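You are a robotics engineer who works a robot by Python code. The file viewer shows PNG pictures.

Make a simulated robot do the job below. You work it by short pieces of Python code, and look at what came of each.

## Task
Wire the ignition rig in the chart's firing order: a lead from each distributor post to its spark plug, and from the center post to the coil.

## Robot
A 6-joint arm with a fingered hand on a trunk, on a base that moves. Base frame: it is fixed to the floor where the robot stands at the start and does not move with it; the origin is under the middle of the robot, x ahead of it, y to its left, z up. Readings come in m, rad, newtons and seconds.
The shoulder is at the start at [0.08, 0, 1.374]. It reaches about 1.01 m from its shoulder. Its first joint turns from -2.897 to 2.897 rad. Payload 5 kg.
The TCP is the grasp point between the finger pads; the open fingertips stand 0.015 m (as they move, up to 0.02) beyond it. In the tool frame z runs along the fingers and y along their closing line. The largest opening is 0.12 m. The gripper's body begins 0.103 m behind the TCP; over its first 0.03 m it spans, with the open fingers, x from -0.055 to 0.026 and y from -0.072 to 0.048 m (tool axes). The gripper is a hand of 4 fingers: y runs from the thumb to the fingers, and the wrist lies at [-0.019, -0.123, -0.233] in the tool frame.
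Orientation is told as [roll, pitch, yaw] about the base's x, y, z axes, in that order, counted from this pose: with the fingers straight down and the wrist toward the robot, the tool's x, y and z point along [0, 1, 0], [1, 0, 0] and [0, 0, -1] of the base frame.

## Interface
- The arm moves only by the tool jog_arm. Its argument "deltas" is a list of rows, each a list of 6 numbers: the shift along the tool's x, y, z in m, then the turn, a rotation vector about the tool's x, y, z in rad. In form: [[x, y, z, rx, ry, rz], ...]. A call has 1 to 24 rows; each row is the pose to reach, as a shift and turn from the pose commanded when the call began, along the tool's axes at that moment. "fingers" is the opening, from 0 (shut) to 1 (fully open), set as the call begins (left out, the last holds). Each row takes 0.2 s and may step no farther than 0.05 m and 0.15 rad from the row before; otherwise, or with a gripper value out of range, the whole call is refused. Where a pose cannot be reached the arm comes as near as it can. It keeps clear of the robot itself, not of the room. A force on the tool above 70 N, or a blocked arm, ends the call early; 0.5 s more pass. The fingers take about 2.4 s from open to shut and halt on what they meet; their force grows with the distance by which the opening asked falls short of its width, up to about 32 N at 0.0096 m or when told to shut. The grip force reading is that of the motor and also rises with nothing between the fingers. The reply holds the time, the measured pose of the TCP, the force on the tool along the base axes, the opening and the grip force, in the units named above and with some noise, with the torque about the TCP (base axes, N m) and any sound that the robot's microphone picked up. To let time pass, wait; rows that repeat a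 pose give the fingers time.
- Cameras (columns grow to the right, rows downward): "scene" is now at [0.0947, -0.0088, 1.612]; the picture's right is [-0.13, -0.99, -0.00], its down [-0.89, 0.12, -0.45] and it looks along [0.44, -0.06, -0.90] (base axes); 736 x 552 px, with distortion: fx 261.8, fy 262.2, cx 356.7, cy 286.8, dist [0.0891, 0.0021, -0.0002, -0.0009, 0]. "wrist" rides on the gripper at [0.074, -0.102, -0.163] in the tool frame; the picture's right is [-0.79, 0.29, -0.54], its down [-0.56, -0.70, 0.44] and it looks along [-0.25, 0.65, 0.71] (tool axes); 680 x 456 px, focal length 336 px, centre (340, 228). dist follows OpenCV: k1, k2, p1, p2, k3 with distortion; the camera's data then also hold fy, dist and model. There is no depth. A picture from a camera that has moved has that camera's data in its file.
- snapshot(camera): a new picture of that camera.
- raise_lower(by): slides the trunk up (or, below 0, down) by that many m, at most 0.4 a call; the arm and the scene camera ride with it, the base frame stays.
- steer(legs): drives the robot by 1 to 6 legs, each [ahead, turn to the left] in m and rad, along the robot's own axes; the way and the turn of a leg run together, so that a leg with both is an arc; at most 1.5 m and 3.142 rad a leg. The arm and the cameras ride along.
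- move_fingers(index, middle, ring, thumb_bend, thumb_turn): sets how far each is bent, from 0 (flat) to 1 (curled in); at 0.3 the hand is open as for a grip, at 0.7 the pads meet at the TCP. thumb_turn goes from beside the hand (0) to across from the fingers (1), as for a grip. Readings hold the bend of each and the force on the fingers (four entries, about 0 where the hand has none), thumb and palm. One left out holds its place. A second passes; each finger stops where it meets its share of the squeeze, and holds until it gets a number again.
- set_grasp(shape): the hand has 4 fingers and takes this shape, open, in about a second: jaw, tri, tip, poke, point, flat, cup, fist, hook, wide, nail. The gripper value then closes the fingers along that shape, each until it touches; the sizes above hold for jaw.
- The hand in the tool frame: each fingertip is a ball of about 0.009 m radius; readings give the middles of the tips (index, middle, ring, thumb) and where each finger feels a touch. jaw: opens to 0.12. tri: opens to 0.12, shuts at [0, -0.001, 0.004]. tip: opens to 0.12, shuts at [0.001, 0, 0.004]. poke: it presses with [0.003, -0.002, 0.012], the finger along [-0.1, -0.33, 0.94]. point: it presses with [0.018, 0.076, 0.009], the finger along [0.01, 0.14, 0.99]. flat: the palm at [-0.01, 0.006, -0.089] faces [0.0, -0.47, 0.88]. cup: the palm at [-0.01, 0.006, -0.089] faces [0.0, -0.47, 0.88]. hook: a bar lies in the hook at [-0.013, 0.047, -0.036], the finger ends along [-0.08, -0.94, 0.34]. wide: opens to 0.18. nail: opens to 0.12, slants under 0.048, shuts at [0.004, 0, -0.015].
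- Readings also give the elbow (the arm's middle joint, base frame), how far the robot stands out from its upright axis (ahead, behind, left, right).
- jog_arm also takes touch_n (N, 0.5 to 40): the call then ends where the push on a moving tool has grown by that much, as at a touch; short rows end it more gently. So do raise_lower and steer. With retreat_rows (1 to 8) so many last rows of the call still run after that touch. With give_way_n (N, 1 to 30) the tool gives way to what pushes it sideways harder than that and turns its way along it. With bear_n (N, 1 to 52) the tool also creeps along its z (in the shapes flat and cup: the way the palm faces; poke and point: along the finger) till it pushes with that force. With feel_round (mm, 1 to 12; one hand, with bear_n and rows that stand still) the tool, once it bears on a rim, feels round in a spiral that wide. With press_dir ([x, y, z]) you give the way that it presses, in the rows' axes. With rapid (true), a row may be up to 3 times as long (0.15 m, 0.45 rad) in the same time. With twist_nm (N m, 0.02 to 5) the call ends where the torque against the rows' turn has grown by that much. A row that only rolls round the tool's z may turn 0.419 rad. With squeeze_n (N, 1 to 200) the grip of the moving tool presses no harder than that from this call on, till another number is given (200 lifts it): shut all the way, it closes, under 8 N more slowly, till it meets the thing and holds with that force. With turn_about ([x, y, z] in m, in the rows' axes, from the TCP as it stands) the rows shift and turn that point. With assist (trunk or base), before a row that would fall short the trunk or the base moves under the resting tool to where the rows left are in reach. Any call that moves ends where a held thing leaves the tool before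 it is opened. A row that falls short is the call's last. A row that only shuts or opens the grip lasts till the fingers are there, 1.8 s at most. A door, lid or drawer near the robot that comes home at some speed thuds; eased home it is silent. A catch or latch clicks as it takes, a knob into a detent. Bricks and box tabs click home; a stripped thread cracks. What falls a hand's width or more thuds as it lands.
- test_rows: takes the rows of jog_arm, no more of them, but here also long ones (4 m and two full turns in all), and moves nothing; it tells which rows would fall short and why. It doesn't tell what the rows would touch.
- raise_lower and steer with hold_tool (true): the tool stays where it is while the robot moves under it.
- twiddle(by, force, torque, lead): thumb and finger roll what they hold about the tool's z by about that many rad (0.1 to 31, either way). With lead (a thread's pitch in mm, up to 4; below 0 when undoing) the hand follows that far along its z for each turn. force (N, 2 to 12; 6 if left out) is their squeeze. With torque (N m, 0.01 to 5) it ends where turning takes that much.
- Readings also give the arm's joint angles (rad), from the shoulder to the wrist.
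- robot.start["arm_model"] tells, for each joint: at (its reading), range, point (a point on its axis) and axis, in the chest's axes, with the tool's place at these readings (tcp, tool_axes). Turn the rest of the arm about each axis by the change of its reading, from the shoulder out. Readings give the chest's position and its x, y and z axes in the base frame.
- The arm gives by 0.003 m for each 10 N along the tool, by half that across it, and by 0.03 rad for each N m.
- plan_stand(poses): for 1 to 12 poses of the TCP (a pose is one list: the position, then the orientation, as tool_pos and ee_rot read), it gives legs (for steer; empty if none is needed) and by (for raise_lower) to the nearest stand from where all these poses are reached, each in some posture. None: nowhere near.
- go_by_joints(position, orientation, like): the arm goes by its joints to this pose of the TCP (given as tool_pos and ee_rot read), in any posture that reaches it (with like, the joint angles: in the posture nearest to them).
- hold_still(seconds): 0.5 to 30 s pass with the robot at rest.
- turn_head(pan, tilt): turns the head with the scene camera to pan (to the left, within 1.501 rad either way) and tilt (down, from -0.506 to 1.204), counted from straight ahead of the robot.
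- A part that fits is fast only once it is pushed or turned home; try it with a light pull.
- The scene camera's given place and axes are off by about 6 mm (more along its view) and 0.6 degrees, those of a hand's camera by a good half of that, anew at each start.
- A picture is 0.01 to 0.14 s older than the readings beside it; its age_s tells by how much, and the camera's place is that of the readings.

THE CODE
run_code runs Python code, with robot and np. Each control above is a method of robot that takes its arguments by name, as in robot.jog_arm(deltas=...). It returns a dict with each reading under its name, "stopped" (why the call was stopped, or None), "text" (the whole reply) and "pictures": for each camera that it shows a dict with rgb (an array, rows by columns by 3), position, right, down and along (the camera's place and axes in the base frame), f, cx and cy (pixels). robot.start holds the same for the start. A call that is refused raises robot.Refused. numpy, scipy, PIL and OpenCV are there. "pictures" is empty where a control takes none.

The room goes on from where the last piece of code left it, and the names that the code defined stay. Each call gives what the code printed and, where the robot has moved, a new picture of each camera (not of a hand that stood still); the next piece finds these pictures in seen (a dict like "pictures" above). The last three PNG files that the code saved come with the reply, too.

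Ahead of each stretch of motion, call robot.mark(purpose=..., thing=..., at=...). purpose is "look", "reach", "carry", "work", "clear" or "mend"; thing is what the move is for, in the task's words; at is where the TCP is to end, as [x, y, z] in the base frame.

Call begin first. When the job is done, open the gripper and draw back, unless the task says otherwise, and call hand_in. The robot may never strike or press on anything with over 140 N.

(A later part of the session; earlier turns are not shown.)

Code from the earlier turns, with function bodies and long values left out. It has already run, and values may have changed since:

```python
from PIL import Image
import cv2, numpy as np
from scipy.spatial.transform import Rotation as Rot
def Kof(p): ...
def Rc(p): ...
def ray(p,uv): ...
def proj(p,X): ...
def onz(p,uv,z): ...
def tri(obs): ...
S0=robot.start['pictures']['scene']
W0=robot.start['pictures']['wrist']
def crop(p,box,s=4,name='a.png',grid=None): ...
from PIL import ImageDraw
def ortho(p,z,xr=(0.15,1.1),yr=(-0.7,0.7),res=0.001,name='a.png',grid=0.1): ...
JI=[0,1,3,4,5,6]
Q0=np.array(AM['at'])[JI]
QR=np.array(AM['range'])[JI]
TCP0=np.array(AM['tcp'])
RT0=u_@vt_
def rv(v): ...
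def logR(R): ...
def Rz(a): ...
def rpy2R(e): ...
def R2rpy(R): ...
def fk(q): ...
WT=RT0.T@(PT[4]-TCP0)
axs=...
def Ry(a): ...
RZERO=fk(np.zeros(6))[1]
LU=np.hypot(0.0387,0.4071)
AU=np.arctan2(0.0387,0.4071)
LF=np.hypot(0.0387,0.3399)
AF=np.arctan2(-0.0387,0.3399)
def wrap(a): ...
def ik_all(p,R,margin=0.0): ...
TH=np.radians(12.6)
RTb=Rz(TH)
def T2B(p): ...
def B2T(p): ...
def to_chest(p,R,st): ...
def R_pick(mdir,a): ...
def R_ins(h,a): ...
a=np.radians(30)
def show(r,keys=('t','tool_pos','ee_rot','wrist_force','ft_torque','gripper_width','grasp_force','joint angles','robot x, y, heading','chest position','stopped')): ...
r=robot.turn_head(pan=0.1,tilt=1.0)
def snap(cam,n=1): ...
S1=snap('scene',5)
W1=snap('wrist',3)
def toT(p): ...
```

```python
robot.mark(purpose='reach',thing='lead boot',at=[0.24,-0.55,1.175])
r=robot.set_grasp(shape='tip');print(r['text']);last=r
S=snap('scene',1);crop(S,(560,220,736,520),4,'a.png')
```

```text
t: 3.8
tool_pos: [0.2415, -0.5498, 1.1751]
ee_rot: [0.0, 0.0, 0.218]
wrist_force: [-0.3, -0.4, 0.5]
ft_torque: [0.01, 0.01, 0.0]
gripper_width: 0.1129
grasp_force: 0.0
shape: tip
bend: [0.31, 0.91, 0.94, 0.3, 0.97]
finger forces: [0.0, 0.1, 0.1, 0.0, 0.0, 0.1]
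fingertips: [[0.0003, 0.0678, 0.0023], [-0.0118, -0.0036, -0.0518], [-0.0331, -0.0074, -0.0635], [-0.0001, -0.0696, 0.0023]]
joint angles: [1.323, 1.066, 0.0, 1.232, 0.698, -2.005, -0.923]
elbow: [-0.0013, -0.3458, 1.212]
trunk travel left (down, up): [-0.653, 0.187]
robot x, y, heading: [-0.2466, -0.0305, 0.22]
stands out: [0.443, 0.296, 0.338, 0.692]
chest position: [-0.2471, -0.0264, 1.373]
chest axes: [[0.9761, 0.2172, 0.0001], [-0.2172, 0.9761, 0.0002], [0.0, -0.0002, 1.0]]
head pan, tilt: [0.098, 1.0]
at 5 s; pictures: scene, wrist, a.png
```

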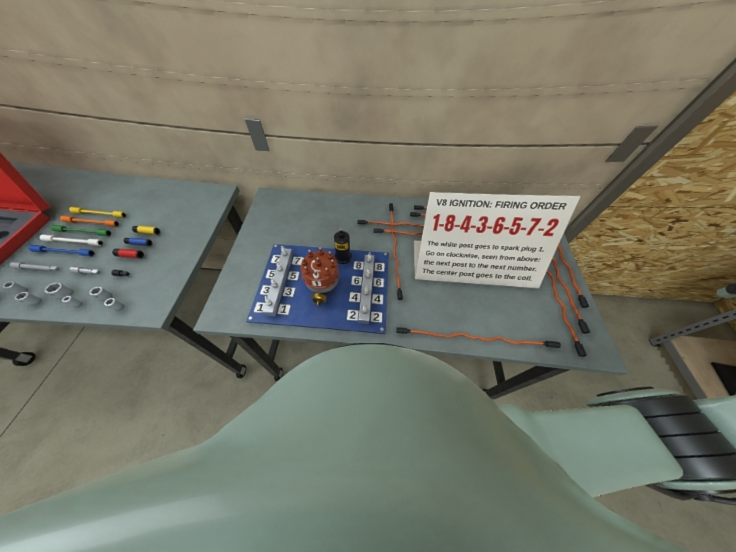

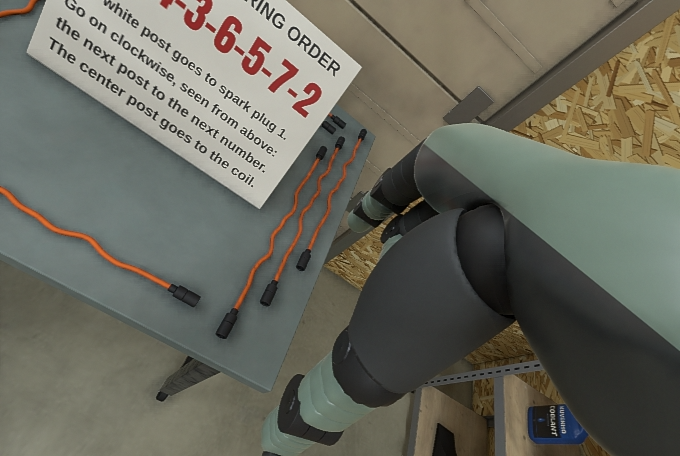

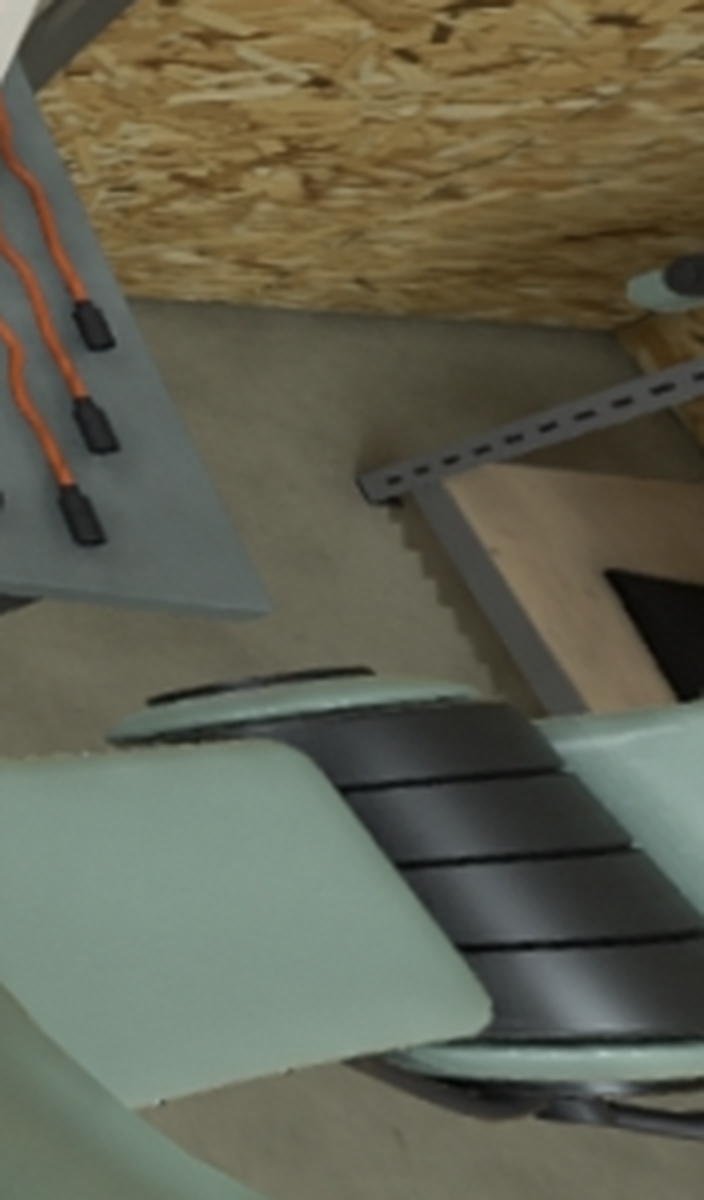

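```python
S0T,S1T,W0T,W1T=[toT(p) for p in (S0,S1,W0,W1)]
def c1(x,y): return (235+x/8-0.5,195+y/8-0.5)
def c0(x,y): return (130+x/4-0.5,150+y/4-0.5)
for nm,a_,b_ in [('coil',(458,555),(848,272)),('D4',(448,707),(681,428)),('D3',(390,707),(596,446)),('C',(391,772),(659,509)),('P7',(181,744),(375,412)),('P5',(187,843),(337,535)),('bolt',(149,721),(324,405)),('bolt',(721,541),(1204,471))]:
    print(nm,tri([(S0T,c0(*a_)),(S1T,c1(*b_))]))
print('hinge',tri([(S0T,(54,191)),(S1T,(257,134))]),tri([(S0T,(491,94)),(S1T,(631,144))]))
print('chart',tri([(S0T,(473,171.5)),(S1T,(579.5,196))]),tri([(S0T,(330.5,212.5)),(S1T,(429.5,192))]),onz(S1T,(415,279),.84),onz(S1T,(541,288),.84),onz(S1T,(414,240),.84))
for uv in [(241,377),(278,381),(497,395),(655,344),(660,297),(25,365)]: print('floor',uv,onz(S1T,uv,0))
crop(S1,(150,280,700,440),3,'a.png')
import matplotlib; matplotlib.use('Agg'); import matplotlib.pyplot as plt
def feas(P,R,su,sv,sz,mg=0.08):
    az=np.arctan2(P[1]-sv,P[0]-su); st=(su-0.08*np.cos(az),sv-0.08*np.sin(az),az,sz)
    return [q for q in ik_all(*to_chest(np.array(P),R,st),mg) if abs(q[0])<1.8 and q[2]>0.35]
A30=np.radians(30);d2r=np.radians
cases=[('L7 near',(0.2,-0.585,0.85),R_pick(np.pi,A30)),('L9 near',(0.37,-0.65,0.85),R_pick(np.pi,A30)),('tail right -90',(0.3,-0.2,0.85),R_pick(-np.pi/2,A30)),('tail right -120',(0.25,-0.17,0.85),R_pick(d2r(-120),A30)),
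('L5 far',(0.775,-0.02,0.85),R_pick(0,A30)),('L3',(0.675,0.09,0.85),R_pick(np.pi/2,A30)),('L1 a=-15',(0.785,-0.14,0.85),R_pick(np.pi/2,d2r(-15))),('L5 near',(0.335,-0.067,0.85),R_pick(np.pi,A30)),
('P8 h30',(0.455,0.047,0.93),R_ins(d2r(30),A30)),('P4 h60',(0.32,0.047,0.93),R_ins(d2r(60),A30)),('D h0',(0.36,0.2,1.0),R_ins(0,A30)),('P7 h-60',(0.455,0.355,0.93),R_ins(d2r(-60),A30))]
fig,axs=plt.subplots(3,4,figsize=(18,10))
us=np.arange(-0.4,0.2,0.025);vs=np.arange(-1.0,0.6,0.025)
for ax,(nm,P,R) in zip(axs.ravel(),cases):
    img=np.zeros((len(us),len(vs),3))
    for k,sz in enumerate((1.3,1.43,1.55)):
        for i,su in enumerate(us):
            for j,sv in enumerate(vs): img[i,j,k]=bool(feas(P,R,su,sv,sz))
    ax.imshow(img,origin='lower',extent=(vs[0],vs[-1],us[0],us[-1]));ax.invert_xaxis();ax.set_title(nm)
plt.tight_layout();plt.savefig('b.png')
```

```text
coil (array([0.4821, 0.1464, 0.9866]), [0.0037, 0.0037])
D4 (array([0.3807, 0.183 , 0.9929]), [0.0194, 0.0194])
D3 (array([0.4267, 0.2383, 0.9225]), [0.0175, 0.0175])
C (array([0.3512, 0.2037, 0.9864]), [0.0024, 0.0024])
P7 (array([0.4514, 0.3562, 0.9091]), [0.0046, 0.0046])
P5 (array([0.3832, 0.3556, 0.9085]), [0.0044, 0.0044])
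bolt (array([0.5147, 0.4152, 0.8361]), [0.0045, 0.0045])
bolt (array([ 0.5109, -0.0141,  0.8445]), [0.0041, 0.0041])
hinge (array([0.9046, 0.5322, 1.0351]), [0.0026, 0.0026]) (array([ 0.8886, -0.8108,  1.0506]), [0.0005, 0.0005])
chart (array([ 0.544 , -0.5228,  1.1035]), [0.0017, 0.0017]) (array([ 0.5622, -0.1254,  1.0863]), [0.0034, 0.0034]) [ 0.4072 -0.1222  0.84  ] [ 0.4096 -0.5401  0.84  ] [ 0.5951 -0.1219  0.84  ]
floor (241, 377) [0.1971 0.7523 0.    ]
floor (278, 381) [0.1914 0.5322 0.    ]
floor (497, 395) [ 0.2463 -0.7236  0.    ]
floor (655, 344) [ 0.6619 -1.6648  0.    ]
floor (660, 297) [ 1.0044 -1.8463  0.    ]
floor (25, 365) [0.1947 1.9276 0.    ]
Traceback (most recent call last):
  File "code9", line 10, in <module>
    import matplotlib; matplotlib.use('Agg'); import matplotlib.pyplot as plt
    ^^^^^^^^^^^^^^^^^
ModuleNotFoundError: No module named 'matplotlib'
at 5 s; pictures: a.png
```

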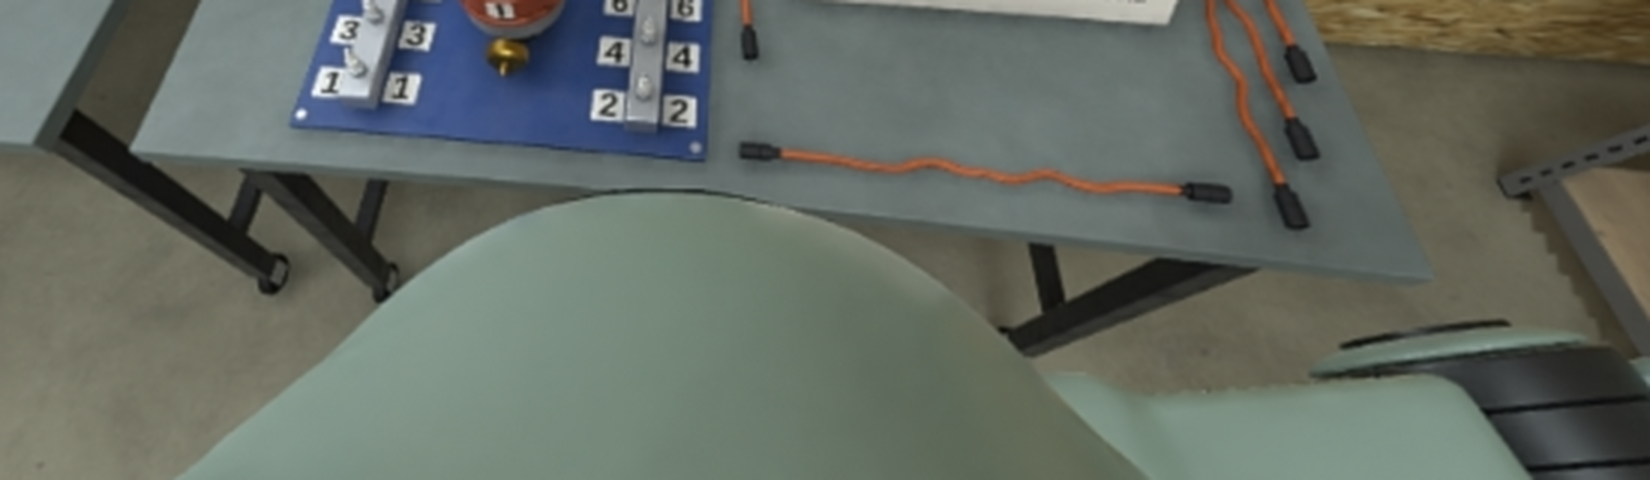

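```python
def feas(P,R,su,sv,sz,mg=0.08,up=False):
    az=np.arctan2(P[1]-sv,P[0]-su); st=(su-0.08*np.cos(az),sv-0.08*np.sin(az),az,sz)
    return [q for q in ik_all(*to_chest(np.array(P),R,st),mg) if abs(q[0])<1.8 and q[2]>0.35]
A30=np.radians(30);d2r=np.radians
def maps(cases,name='b.png',szs=(1.3,1.43,1.55)):
    us=np.arange(0.2,-0.45,-0.025);vs=np.arange(0.6,-1.0,-0.025);s=7
    W=len(vs)*s;H=len(us)*s
    sheet=Image.new('RGB',((W+10)*3,(H+20)*((len(cases)+2)//3)),(60,60,60));D=ImageDraw.Draw(sheet)
    for n,(nm,P,R) in enumerate(cases):
        img=np.zeros((len(us),len(vs),3),'u1')
        for k,sz in enumerate(szs):
            for i,su in enumerate(us):
                for j,sv in enumerate(vs): img[i,j,k]=200*bool(feas(P,R,su,sv,sz))
        x0=(n%3)*(W+10);y0=(n//3)*(H+20)+15
        sheet.paste(Image.fromarray(img).resize((W,H),Image.NEAREST),(x0,y0));D.text((x0+100,y0-13),nm)
        for u in (0,-0.2,-0.4): y=y0+(0.2-u)/0.025*s+s/2;D.line([(x0,y),(x0+W,y)],fill=(120,120,120));D.text((x0,y-10),str(u),fill=(255,128,0))
        for v in (0.4,0.2,0,-0.2,-0.4,-0.6,-0.8): x=x0+(0.6-v)/0.025*s+s/2;D.line([(x,y0),(x,y0+H)],fill=(120,120,120));D.text((x,y0),str(v),fill=(255,128,0))
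    sheet.save(name)
cases=[('L7 near',(0.2,-0.585,0.85),R_pick(np.pi,A30)),('L9 near',(0.37,-0.65,0.85),R_pick(np.pi,A30)),('tail right -90',(0.3,-0.2,0.85),R_pick(-np.pi/2,A30)),('tail right -120',(0.25,-0.17,0.85),R_pick(d2r(-120),A30)),
('L5 far',(0.775,-0.02,0.85),R_pick(0,A30)),('L3',(0.675,0.09,0.85),R_pick(np.pi/2,A30)),('L1 a=-15',(0.785,-0.14,0.85),R_pick(np.pi/2,d2r(-15))),('L5 near',(0.335,-0.067,0.85),R_pick(np.pi,A30)),
('P8 h30',(0.455,0.047,0.93),R_ins(d2r(30),A30)),('P4 h60',(0.32,0.047,0.93),R_ins(d2r(60),A30)),('D h0',(0.36,0.2,1.0),R_ins(0,A30)),('P7 h-60',(0.455,0.355,0.93),R_ins(d2r(-60),A30)),
('L6 left',(0.205,-0.075,0.85),R_pick(np.pi/2,A30)),('L7 near a=0',(0.2,-0.585,0.85),R_pick(np.pi,0)),('L9 near a=0 rev',(0.37,-0.65,0.85),R_pick(0,0))]
maps(cases)
```

```text
at 5 s; pictures: b.png
```

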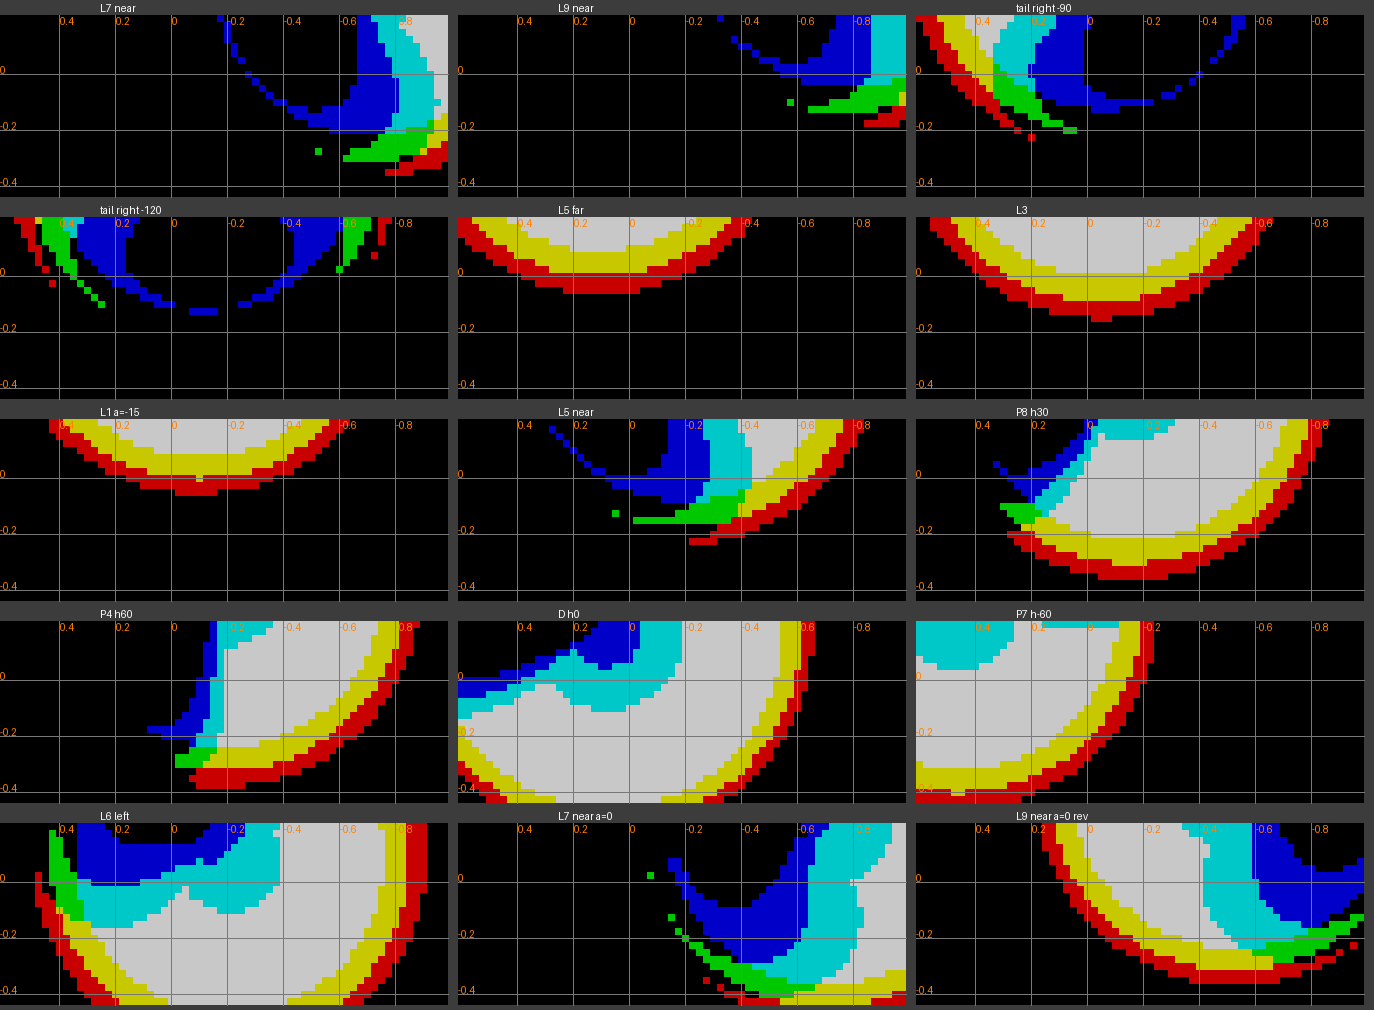

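```python
import time,datetime; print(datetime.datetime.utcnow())
lib=r'''
ZT=0.84
# everything below is in the table frame T (base frame turned by TH)
class St: pass
G=St()
def upd(r):
    G.r=r; G.q=np.array(r['joint angles'])[JI]
    G.cp=B2T(r['chest position']); G.cR=RTb.T@np.array(r['chest axes']).T
    G.p=B2T(r['tool_pos']); G.R=RTb.T@rpy2R(r['ee_rot']); G.F=B2T(r['wrist_force']); G.tips=np.array(r['fingertips'])
    pics=r.get('pictures') or {}
    for k,v in pics.items():
        P=toT(v); P['tips']=G.tips; P['t']=r['t']
        if k=='wrist':
            G.W=P
            if CAM_R is not None:
                G.R=Rc(P)@CAM_R.T; G.p=P['position']-G.R@CAM_P
            P['tp']=G.p.copy();P['tR']=G.R.copy()
        else: G.S=P
    return r
def look(n=1):
    ims=[]
    for i in range(n):
        r=robot.snapshot(camera='wrist'); upd(r); ims.append(G.W['rgb'].astype(float))
    G.W['rgb']=np.mean(ims,0).round().astype('u1'); return G.W
def lookS(n=1):
    ims=[]
    for i in range(n):
        r=robot.snapshot(camera='scene'); P=toT(r['pictures']['scene']); ims.append(P['rgb'].astype(float))
    P['rgb']=np.mean(ims,0).round().astype('u1'); G.S=P; return P
def stand(): return (G.cp[0],G.cp[1],np.arctan2(G.cR[1,0],G.cR[0,0]),G.cp[2])
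def ikn(p,R,qref,st=None,margin=0.0):
    st=st or stand(); s=ik_all(*to_chest(np.array(p,float),R,st),margin)
    if not s: return None
    return min(s,key=lambda q:np.abs(q-qref).sum())
def fkT(q,st=None):
    st=st or stand(); p,R,pts,_=fk(q); Rb=Rz(st[2]); o=np.array([st[0],st[1],st[3]])
    return Rb@p+o,Rb@R,pts@Rb.T+o
FA=np.array([0,0.6018,0.7986])
HS=[('idx',(0.006,0.038,-0.035),0.012),('idx',(0.014,0.036,-0.075),0.015),('thumb',(0.003,-0.04,-0.03),0.014),('thumb',(0.01,-0.05,-0.07),0.02),
    ('curl',(-0.012,0.02,-0.032),0.011),('curl',(-0.034,0.018,-0.038),0.011),('palm',(-0.035,0.02,-0.085),0.024),('palm',(-0.035,-0.03,-0.12),0.028),('palm',(0.0,-0.03,-0.12),0.028),
    ('cam',(0.078,-0.112,-0.174),0.035)]+[('flange',tuple(WT+FA*d),rr) for d,rr in ((0.0,0.06),(0.05,0.052),(0.10,0.045))]
def seg_d(P,a,b):
    a=np.array(a,float);b=np.array(b,float);t=np.clip((P-a)@(b-a)/((b-a)@(b-a)),0,1);return np.linalg.norm(P-a-t[:,None]*(b-a),axis=1)
def box_d(P,c,h,R=np.eye(3)):
    d=np.abs((P-np.array(c))@R)-np.array(h);return np.linalg.norm(np.maximum(d,0),axis=1)+np.minimum(d.max(1),0)
def cyl_d(P,c,r,z0,z1):
    d=np.stack([np.hypot(P[:,0]-c[0],P[:,1]-c[1])-r,np.abs(P[:,2]-(z0+z1)/2)-(z1-z0)/2],1);return np.linalg.norm(np.maximum(d,0),axis=1)+np.minimum(d.max(1),0)
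def obst(P):
    o={'table':box_d(P,(0.492,-0.052,ZT-0.03),(0.35,0.63,0.03)),'table2':box_d(P,(0.492,1.3,ZT-0.03),(0.35,0.6,0.03)),'wall':0.885-P[:,0],
       'chart':box_d(P,(0.4805,-0.331,0.9675),(0.003,0.211,0.15),Ry(np.arctan2(0.145,0.255))),
       'cap':cyl_d(P,POST['C'],0.064,ZT,POST['C'][2]-0.028),'coil':cyl_d(P,POST['K'],0.028,ZT,POST['K'][2]-0.028),
       'railL':box_d(P,(0.35,0.355,ZT+0.015),(0.14,0.018,0.018)),'railR':box_d(P,(0.35,0.047,ZT+0.015),(0.14,0.018,0.018))}
    for k,c in POST.items():
        o[k]=cyl_d(P,c,0.01,ZT,c[2]+0.04) if k in DONE else cyl_d(P,c,0.006,ZT,c[2])
    return o
def clear(q,st=None,skip=()):
    p,R,pts=fkT(q,st)
    N=[h[0] for h in HS];P=[p+R@np.array(h[1]) for h in HS];rad=[h[2] for h in HS]
    for t in np.linspace(0,1,6):
        N.append('fore');P.append(pts[2]*(1-t)+pts[4]*t);rad.append(0.075-0.02*t)
    for t in (0.5,0.7,0.85):
        N.append('upper');P.append(pts[1]*(1-t)+pts[2]*t);rad.append(0.07)
    P=np.array(P);rad=np.array(rad);best=(9,'','')
    for k,d in obst(P).items():
        if k in skip: continue
        d=d-rad;i=d.argmin()
        if d[i]<best[0]: best=(round(float(d[i]),3),N[i],k)
    return best
def dense(way,p0=None,R0_=None,n=40,blend=0.35):
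    "Cartesian way points -> dense poses with rounded corners"
    ps=[G.p if p0 is None else np.array(p0,float)]+[np.array(w[0],float) for w in way]; Rs=[G.R if R0_ is None else R0_]
    for w in way: Rs.append(Rs[-1] if w[1] is None else w[1])
    def lerp(A,B,t): return (A[0]*(1-t)+B[0]*t,A[1]@rv(logR(A[1].T@B[1])*t))
    K=list(zip(ps,Rs)); out=[]; cur=K[0]
    for i in range(1,len(K)):
        if i==len(K)-1 or blend==0:
            out+=[lerp(cur,K[i],t) for t in np.linspace(0,1,n)]; cur=K[i]
        else:
            l0=np.linalg.norm(K[i][0]-K[i-1][0])+1e-6; l1=np.linalg.norm(K[i+1][0]-K[i][0])+1e-6; b=blend*min(l0,l1)
            A=lerp(K[i-1],K[i],1-b/l0);B=lerp(K[i],K[i+1],b/l1)
            out+=[lerp(cur,A,t) for t in np.linspace(0,1,n)]
            out+=[lerp(lerp(A,K[i],t),lerp(K[i],B,t),t) for t in np.linspace(0,1,n//2)]; cur=B
    return out
def timed(D,v=0.04,w=0.12,ramp=2.5):
    "rows with ease in and out"
    ds=[0]+[max(np.linalg.norm(b[0]-a[0])/v,np.linalg.norm(logR(a[1].T@b[1]))/w) for a,b in zip(D[:-1],D[1:])]
    s=np.cumsum(ds);L=s[-1]; rp=min(ramp,max(np.sqrt(L*ramp),1e-6)); N=max(1,int(np.ceil(L+rp)))
    tt=np.linspace(0,N,400);vel=np.minimum(1,np.minimum(tt,N-tt)/min(rp,N/2)+1e-6);c=np.cumsum(vel);c=(c-c[0])/(c[-1]-c[0])*L
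    out=[]
    for k in range(1,N+1):
        x=np.interp(k,tt,c);i=min(max(np.searchsorted(s,x),1),len(s)-1);t=0 if s[i]==s[i-1] else min(1,(x-s[i-1])/(s[i]-s[i-1]))
        a,b=D[i-1],D[i];out.append((a[0]*(1-t)+b[0]*t,a[1]@rv(logR(a[1].T@b[1])*t)))
    out[-1]=D[-1]
    return out
def check(rows,q0=None,st=None,skip=(),verbose=True):
    q=G.q if q0 is None else q0; worst=(9,);mj=9;step=0;qs=[]
    for i,(p,R) in enumerate(rows):
        qn=ikn(p,R,q,st)
        if qn is None:
            if verbose: print('row',i,'of',len(rows),'unreachable',p,'last q',q)
            return None
        step=max(step,np.abs(qn-q).max());q=qn;qs.append(q)
        mj=min(mj,(q-QR[:,0]).min(),(QR[:,1]-q).min()) if i>1 else mj
        c=clear(q,st,skip)
        if c[0]<worst[0]: worst=c+(i,)
    if verbose: print('rows',len(rows),'clear',worst,'joint margin %.2f'%mj,'max step %.2f'%step,'end q',q.round(2))
    return dict(q=q,clear=worst,mj=mj,step=step,qs=qs)
def rel(rows,p0,R0_): return [[float(x) for x in np.r_[R0_.T@(p-p0),logR(R0_.T@R)]] for p,R in rows]
def brief():
    r=G.r;print('t',r['t'],'p',G.p,'F',G.F.round(1),'w',r['gripper_width'],'grip',r['grasp_force'],'stop',r['stopped'],{k:r[k] for k in r if 'sound' in k or 'heard' in k or 'touch' in k})
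def run(rows,**kw):
    n=int(np.ceil(len(rows)/24));m=int(np.ceil(len(rows)/n))
    for i in range(0,len(rows),m):
        r=upd(robot.jog_arm(deltas=rel(rows[i:i+m],G.p,G.R),**kw))
        if r['stopped']: break
    brief();return r
def mark(purpose,thing,p): robot.mark(purpose=purpose,thing=thing,at=[round(float(x),3) for x in T2B(p)])
'''
exec(lib)
POST={'C':np.array([0.351,0.202,0.987]),'K':np.array([0.482,0.146,0.987])}
for i in range(8): POST['D%d'%i]=POST['C']+0.047*np.array([-np.cos(i*np.pi/4),np.sin(i*np.pi/4),0])
for i in range(4):
    POST['P%d'%(2*i+1)]=np.array([0.247+0.068*i,0.356,0.909]);POST['P%d'%(2*i+2)]=np.array([0.247+0.068*i,0.046,0.909])
DONE=set()
CAM_R=None
acc=[]
for i in range(12):
    r=robot.snapshot(camera='wrist');p=r['pictures']['wrist'];R=rpy2R(r['ee_rot'])
    acc.append((R.T@(p['position']-r['tool_pos']),R.T@Rc(p),p['position'],r['tool_pos']))
print(np.mean([a[0] for a in acc],0),np.std([a[0] for a in acc],0),np.std([a[2] for a in acc],0),np.std([a[3] for a in acc],0))
CAM_P=np.mean([a[0] for a in acc],0);CAM_R=Rot.from_matrix([a[1] for a in acc]).mean().as_matrix();print(CAM_R)
look();brief();print(list(r.keys()))
print(onz(S1T,(402.5,329.7),0.85),onz(W1T,(184,295),0.85),onz(S1T,(552,344),0.85))
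Rg=R_pick(np.pi/2,A30);pg=np.array([0.2,-0.078,0.85])
rows=timed(dense([(pg+[0,-0.03,0.11],Rg)]));check(rows)
check(timed(dense([(pg,Rg)],pg+[0,-0.03,0.11],Rg)),q0=ikn(pg+[0,-0.03,0.11],Rg,G.q))
print(robot.test_rows(deltas=rel(rows,G.p,G.R))['text'])
```

```text
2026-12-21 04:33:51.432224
Traceback (most recent call last):
  File "code11", line 129, in <module>
    r=robot.snapshot(camera='wrist');p=r['pictures']['wrist'];R=rpy2R(r['ee_rot'])
                                                                      ~^^^^^^^^^^
KeyError: 'ee_rot'
at 7 s; pictures: none, as the robot has not moved
```

```python
print({k:v for k,v in r.items() if k!='pictures'})
acc=[]
for rr,p in [(robot.start,W0),(last,W1),(dict(tool_pos=[0.2417,-0.5497,1.1749],ee_rot=[0,0,0.218]),W1)]:
    R=rpy2R(rr['ee_rot']); acc.append((R.T@(p['position']-rr['tool_pos']),R.T@Rc(p)))
    print(acc[-1][0],acc[-1][1].ravel())
CAM_P=np.mean([a[0] for a in acc],0);CAM_R=Rot.from_matrix([a[1] for a in acc]).mean().as_matrix()
HE=[]
def setW(v):
    P=toT(v);P['tips']=G.tips;G.R=Rc(P)@CAM_R.T; G.p=P['position']-G.R@CAM_P;P['tp']=G.p.copy();P['tR']=G.R.copy();G.W=P
def look(n=1):
    ims=[]
    for i in range(n):
        setW(robot.snapshot(camera='wrist')['pictures']['wrist']); ims.append(G.W['rgb'].astype(float))
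    G.W['rgb']=np.mean(ims,0).round().astype('u1'); return G.W
upd(last);look();brief()
print(onz(S1T,(402.5,329.7),0.85),onz(W1T,(184,295),0.85),onz(S1T,(552,344),0.85))
Rg=R_pick(np.pi/2,A30);pg=np.array([0.2,-0.078,0.85])
rows=timed(dense([(pg+[0,-0.03,0.11],Rg)]));check(rows)
check(timed(dense([(pg,Rg)],pg+[0,-0.03,0.11],Rg)),q0=ikn(pg+[0,-0.03,0.11],Rg,G.q))
print(robot.test_rows(deltas=rel(rows,G.p,G.R))['text'])
```

```text
{'stopped': None, 'text': 'taken', 'taken': ''}
[ 0.0756 -0.1017 -0.1639] [-0.7892 -0.5611 -0.2496  0.2897 -0.6986  0.6543 -0.5415  0.4441  0.7139]
[ 0.0749 -0.1024 -0.1631] [-0.789  -0.5611 -0.2503  0.2904 -0.6995  0.6529 -0.5415  0.4425  0.7148]
[ 0.0749 -0.1026 -0.1633] [-0.789  -0.5611 -0.2503  0.2904 -0.6995  0.6529 -0.5415  0.4425  0.7148]
t 3.8 p [ 0.1153 -0.5896  1.1747] F [-0.4 -0.3  0.5] w 0.1129 grip 0.0 stop None {}
[ 0.2018 -0.0767  0.85  ] [ 0.1886 -0.5124  0.85  ] [ 0.2045 -0.5087  0.85  ]
row 0 of 16 unreachable [ 0.1167 -0.5821  1.1714] last q [ 1.323  1.066  1.232  0.698 -2.005 -0.923]
rows 6 clear (0.015, 'curl', 'table', 5) joint margin 0.21 max step 0.07 end q [ 0.78 -0.07  1.99  0.79 -1.66 -0.42]
would fall short: row 2, 3, 4, 5, 6, 7, 8, 9, 10, 11, 12, 13, 14, 15, 16 (row 2: joint 5 at its end (1 is at the shoulder); short by 0.025 m and 0.017 rad; another posture of the arm reaches the last pose; with assist the robot looks for a place from which the rows are in reach)
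fingertips at the last pose, as now bent (base frame): [[0.284, -0.044, 0.958], [0.223, -0.098, 1.002], [0.224, -0.122, 1.0], [0.15, -0.075, 0.958]]
at 10 s; pictures: scene, wrist
```

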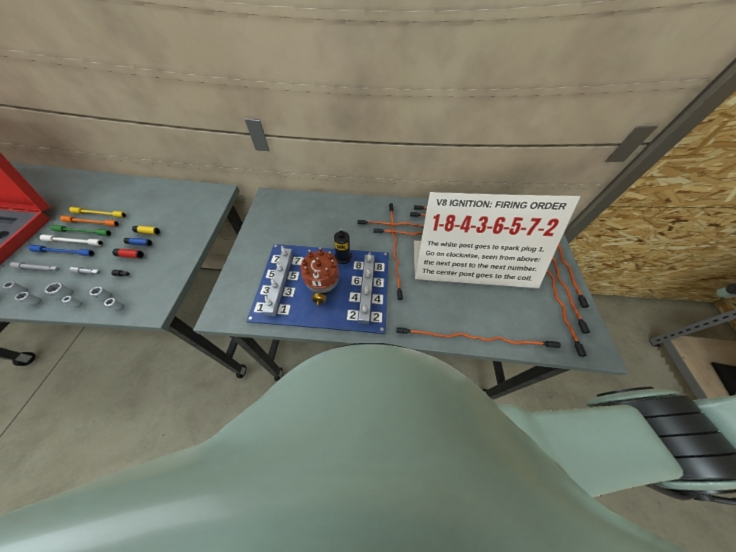

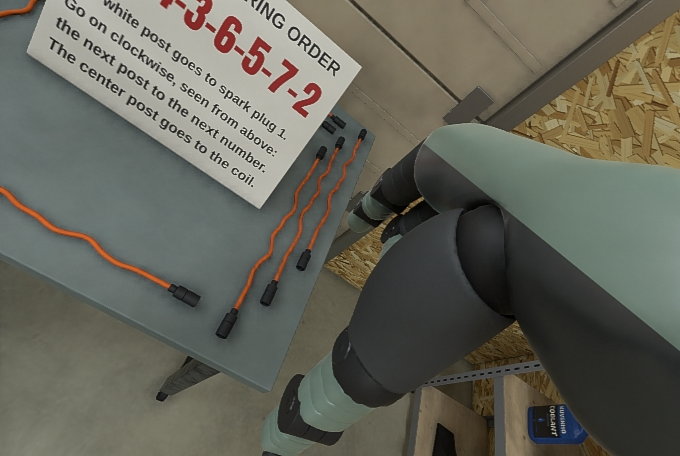

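```python
def densej(way,q0=None,st=None,n=40,blend=0.45):
    st=st or stand()
    q=ikn(G.p,G.R,G.q,st,-0.05) if q0 is None else q0
    K=[q];R=fkT(q,st)[1]
    for w in way:
        if isinstance(w,np.ndarray): qn=w
        else:
            R=R if w[1] is None else w[1]; qn=ikn(w[0],R,K[-1],st)
        if qn is None: raise Exception('unreachable way point %s'%(w[0],))
        K.append(qn)
    out=[];cur=K[0]
    for i in range(1,len(K)):
        if i==len(K)-1: out+=[cur+(K[i]-cur)*t for t in np.linspace(0,1,n)]
        else:
            l0=np.linalg.norm(K[i]-K[i-1])+1e-6;l1=np.linalg.norm(K[i+1]-K[i])+1e-6;b=blend*min(l0,l1)
            A=K[i]+(K[i-1]-K[i])*b/l0;B=K[i]+(K[i+1]-K[i])*b/l1
            out+=[cur+(A-cur)*t for t in np.linspace(0,1,n)]
            out+=[(1-t)**2*A+2*t*(1-t)*K[i]+t*t*B for t in np.linspace(0,1,n//2)];cur=B
    return [fkT(q,st)[:2] for q in out]
rows=timed(densej([(pg+[0,-0.02,0.10],Rg)]));c=check(rows)
print(np.array([p for p,R in rows]))
tr=robot.test_rows(deltas=rel(rows,G.p,G.R));print(tr)
```

```text
rows 17 clear (0.115, 'curl', 'table', 16) joint margin 0.02 max step 0.07 end q [ 0.81  0.06  2.16  0.85 -1.9  -0.22]
[[ 0.1197 -0.5846  1.1697]
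 [ 0.1325 -0.5703  1.1547]
 [ 0.1512 -0.5462  1.1318]
 [ 0.1691 -0.5188  1.1088]
 [ 0.1849 -0.4893  1.0869]
 [ 0.1986 -0.458   1.0663]
 [ 0.21   -0.4249  1.047 ]
 [ 0.219  -0.3903  1.029 ]
 [ 0.2255 -0.3544  1.0127]
 [ 0.2295 -0.3175  0.9979]
 [ 0.2307 -0.2797  0.9849]
 [ 0.2293 -0.2413  0.9738]
 [ 0.2251 -0.2027  0.9646]
 [ 0.2182 -0.164   0.9575]
 [ 0.2092 -0.1276  0.9527]
 [ 0.2024 -0.105   0.9507]
 [ 0.2    -0.0978  0.9501]]
{'stopped': None, 'text': 'every row is in reach\nfingertips at the last pose, as now bent (base frame): [[0.282, -0.034, 0.948], [0.22, -0.088, 0.992], [0.221, -0.112, 0.99], [0.147, -0.065, 0.949]]', 'every row is in reach': '', 'fingertips at the last pose, as now bent (base frame)': [[0.282, -0.034, 0.948], [0.22, -0.088, 0.992], [0.221, -0.112, 0.99], [0.147, -0.065, 0.949]], 'pictures': {}}
at 12 s; pictures: scene, wrist
```

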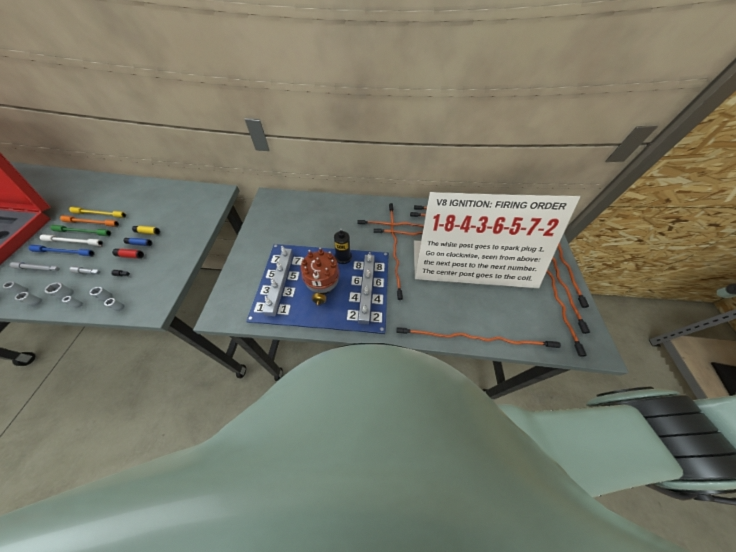

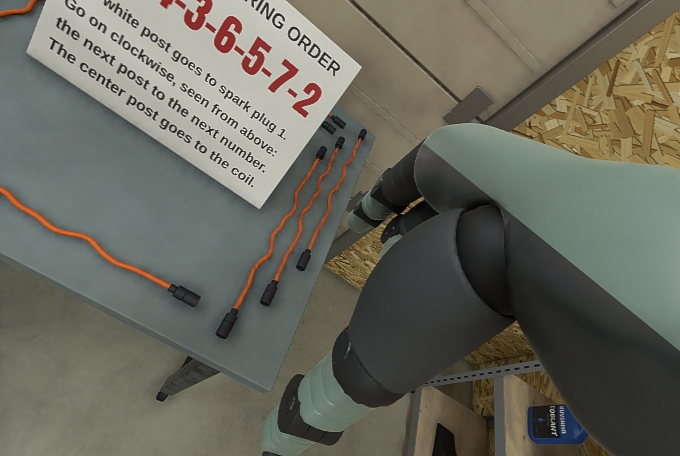

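```python
mark('reach','front lead, left boot',pg)
rows=timed(densej([(pg+[0,-0.025,0.09],Rg)]));check(rows)
r=run(rows,fingers=0.38);print(r['text']);print(G.tips)
look(2);W2=G.W;print(logR(Rg.T@G.R),G.p-rows[-1][0])
crop(W2,(0,0,680,456),2,'a.png');lookS();crop(G.S,(300,230,600,430),4,'b.png')
```

```text
rows 17 clear (0.105, 'curl', 'table', 16) joint margin 0.02 max step 0.07 end q [ 0.82  0.05  2.13  0.85 -1.88 -0.25]
t 16.6 p [ 0.1993 -0.1021  0.9398] F [-0.4 -0.5 -0.7] w 0.0453 grip 0.0 stop None {}
t: 16.6
tool_pos: [0.2168, -0.0562, 0.9398]
ee_rot: [0.521, -0.005, 0.224]
wrist_force: [-0.3, -0.6, -0.7]
ft_torque: [0.0, 0.0, 0.01]
gripper_width: 0.0453
grasp_force: 0.0
shape: tip
bend: [0.54, 0.93, 0.95, 0.55, 1.0]
finger forces: [0.1, 0.1, 0.0, 0.0, 0.1, 0.0]
fingertips: [[0.0005, 0.0321, 0.0049], [-0.0118, -0.0041, -0.0556], [-0.0332, -0.0074, -0.065], [-0.0007, -0.0331, 0.0037]]
joint angles: [0.822, 0.047, 0.0, 2.135, 0.846, -1.874, -0.253]
elbow: [-0.1214, -0.0424, 0.9689]
joints allow a turn about the tool's z of: [0.873, -0.524]
trunk travel left (down, up): [-0.653, 0.187]
robot x, y, heading: [-0.2466, -0.0305, 0.22]
stands out: [0.508, 0.296, 0.338, 0.338]
chest position: [-0.2467, -0.0262, 1.373]
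chest axes: [[0.9761, 0.2171, -0.0003], [-0.2171, 0.9761, 0.0002], [0.0003, -0.0001, 1.0]]
head pan, tilt: [0.098, 1.0]
[[ 0.0005  0.0321  0.0049]
 [-0.0118 -0.0041 -0.0556]
 [-0.0332 -0.0074 -0.065 ]
 [-0.0007 -0.0331  0.0037]]
[-0.0018 -0.0025 -0.003 ] [ 0.0004 -0.0009 -0.0017]
at 17 s; pictures: scene, wrist, a.png, b.png
```

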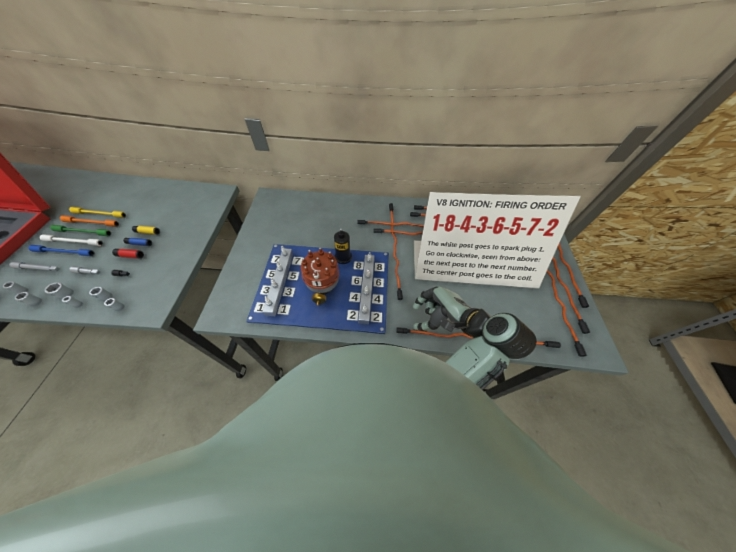

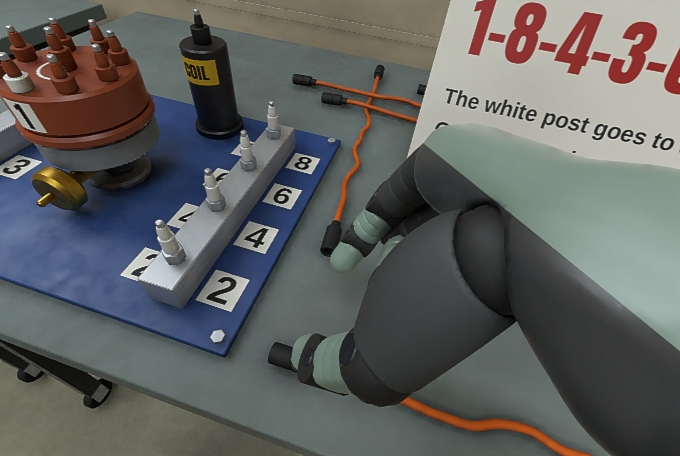

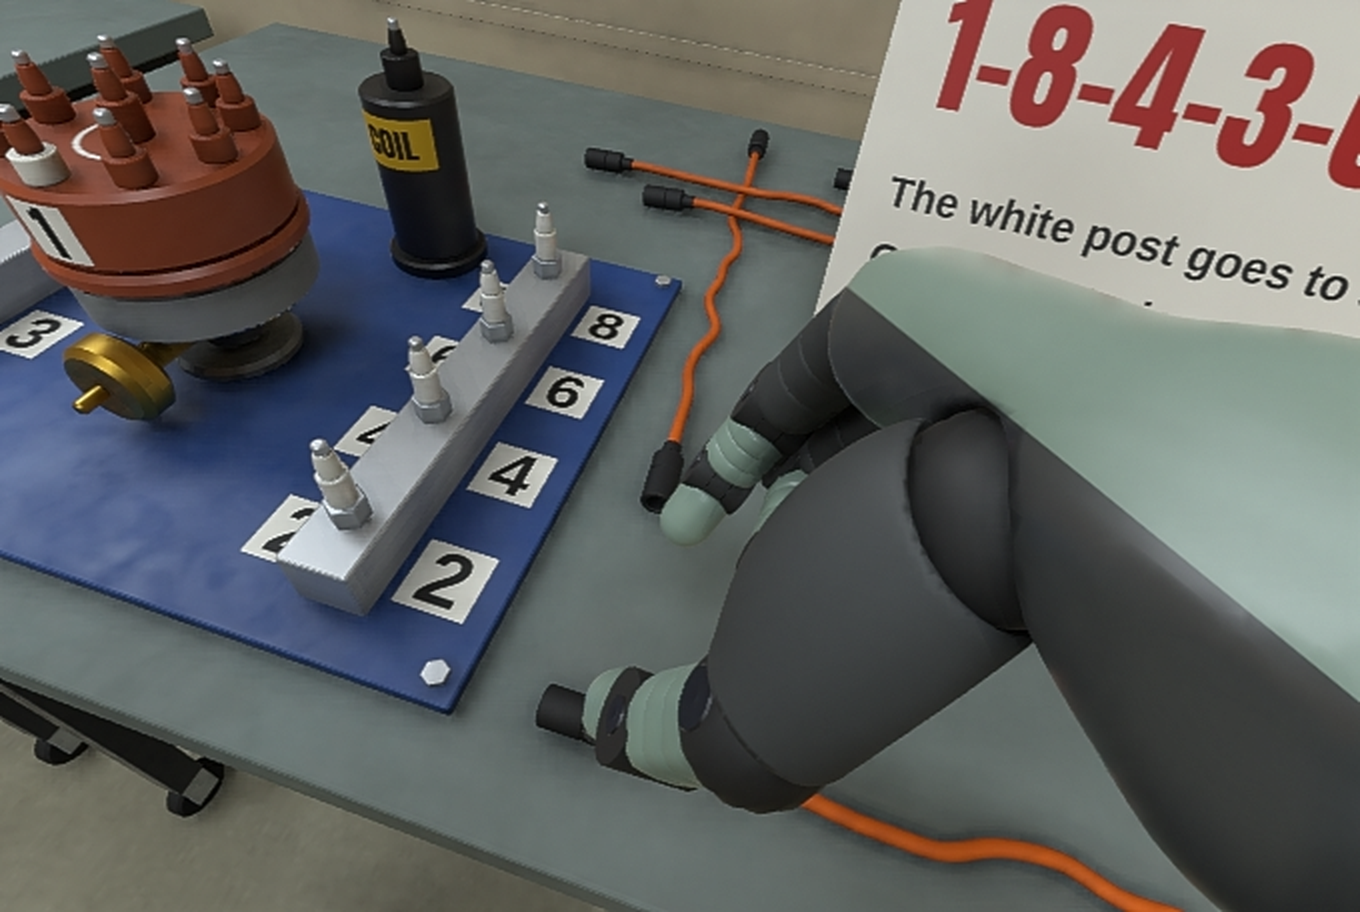

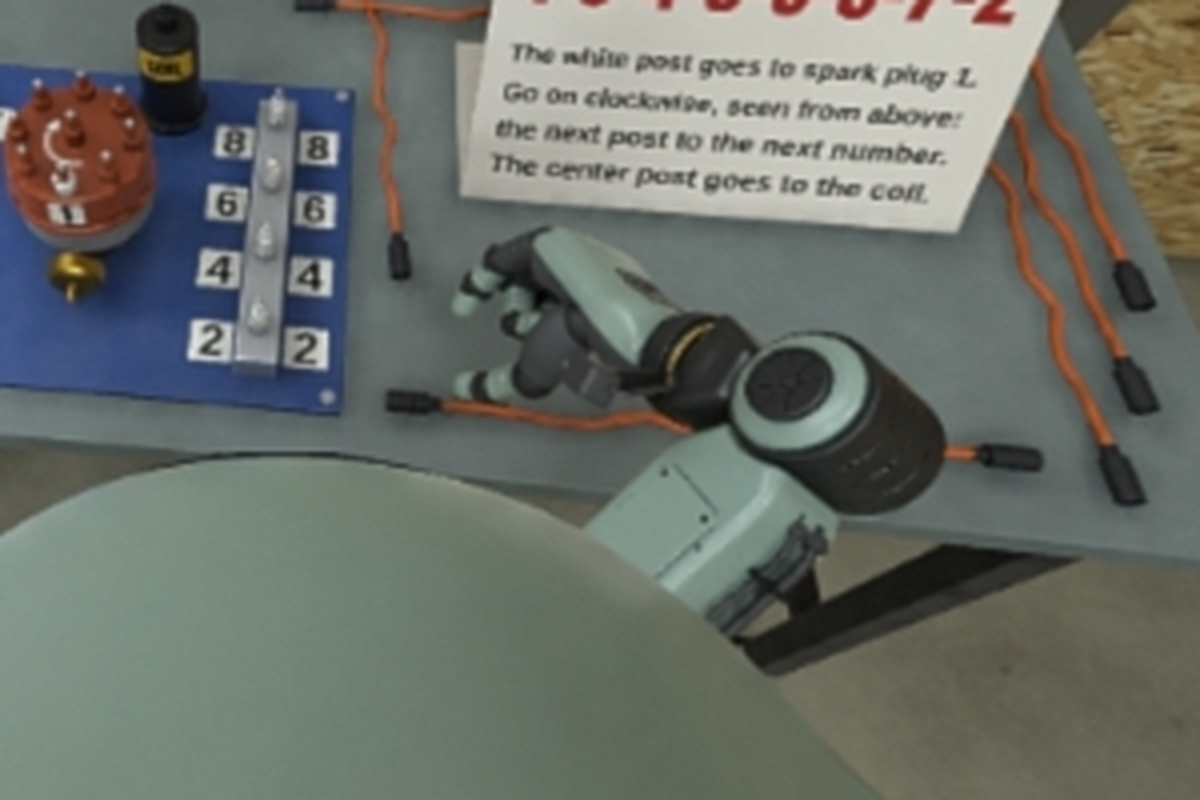

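```python
def zoom(p,box,s=8,name='a.png',pts=None,step=10,lines=None,gain=1.0):
    a=p['rgb'] if isinstance(p,dict) else p
    if gain!=1: a=(255*(a/255.)**(1/gain)).astype('u1')
    box=tuple(int(round(b)) for b in box)
    im=Image.fromarray(a).crop(box);im=im.resize((int(im.width*s),int(im.height*s)),Image.BICUBIC);D=ImageDraw.Draw(im,'RGBA')
    f=lambda x,y:((x-box[0]+0.5)*s,(y-box[1]+0.5)*s)
    for x in range(-(-box[0]//step)*step,box[2],step): X=f(x,0)[0];D.line([(X,0),(X,8)],fill=(255,255,0));D.text((X-8,9),str(x),fill=(255,255,0))
    for y in range(-(-box[1]//step)*step,box[3],step): Y=f(0,y)[1];D.line([(0,Y),(8,Y)],fill=(255,255,0));D.text((10,Y-5),str(y),fill=(255,255,0))
    for q in (pts if pts is not None else []):
        X,Y=f(*q[:2]);D.line([(X-5,Y),(X+5,Y)],fill=(0,255,0));D.line([(X,Y-5),(X,Y+5)],fill=(0,255,0))
    for L in (lines or []): D.line([f(*q) for q in L],fill=(0,255,255,200))
    if name: im.save(name)
    return im
zoom(W2,(0,0,230,110),7,'a.png',pts=proj(W2,np.array(list(POST.values()))))
zoom(W2,(140,90,350,280),6,'b.png',pts=proj(W2,np.array(list(POST.values()))))
tipsW=G.p+G.tips@G.R.T
zoom(W2,(200,210,400,400),6,'c.png',pts=proj(W2,tipsW),gain=1.5)
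```

```text
at 17 s; pictures: a.png, b.png, c.png
```

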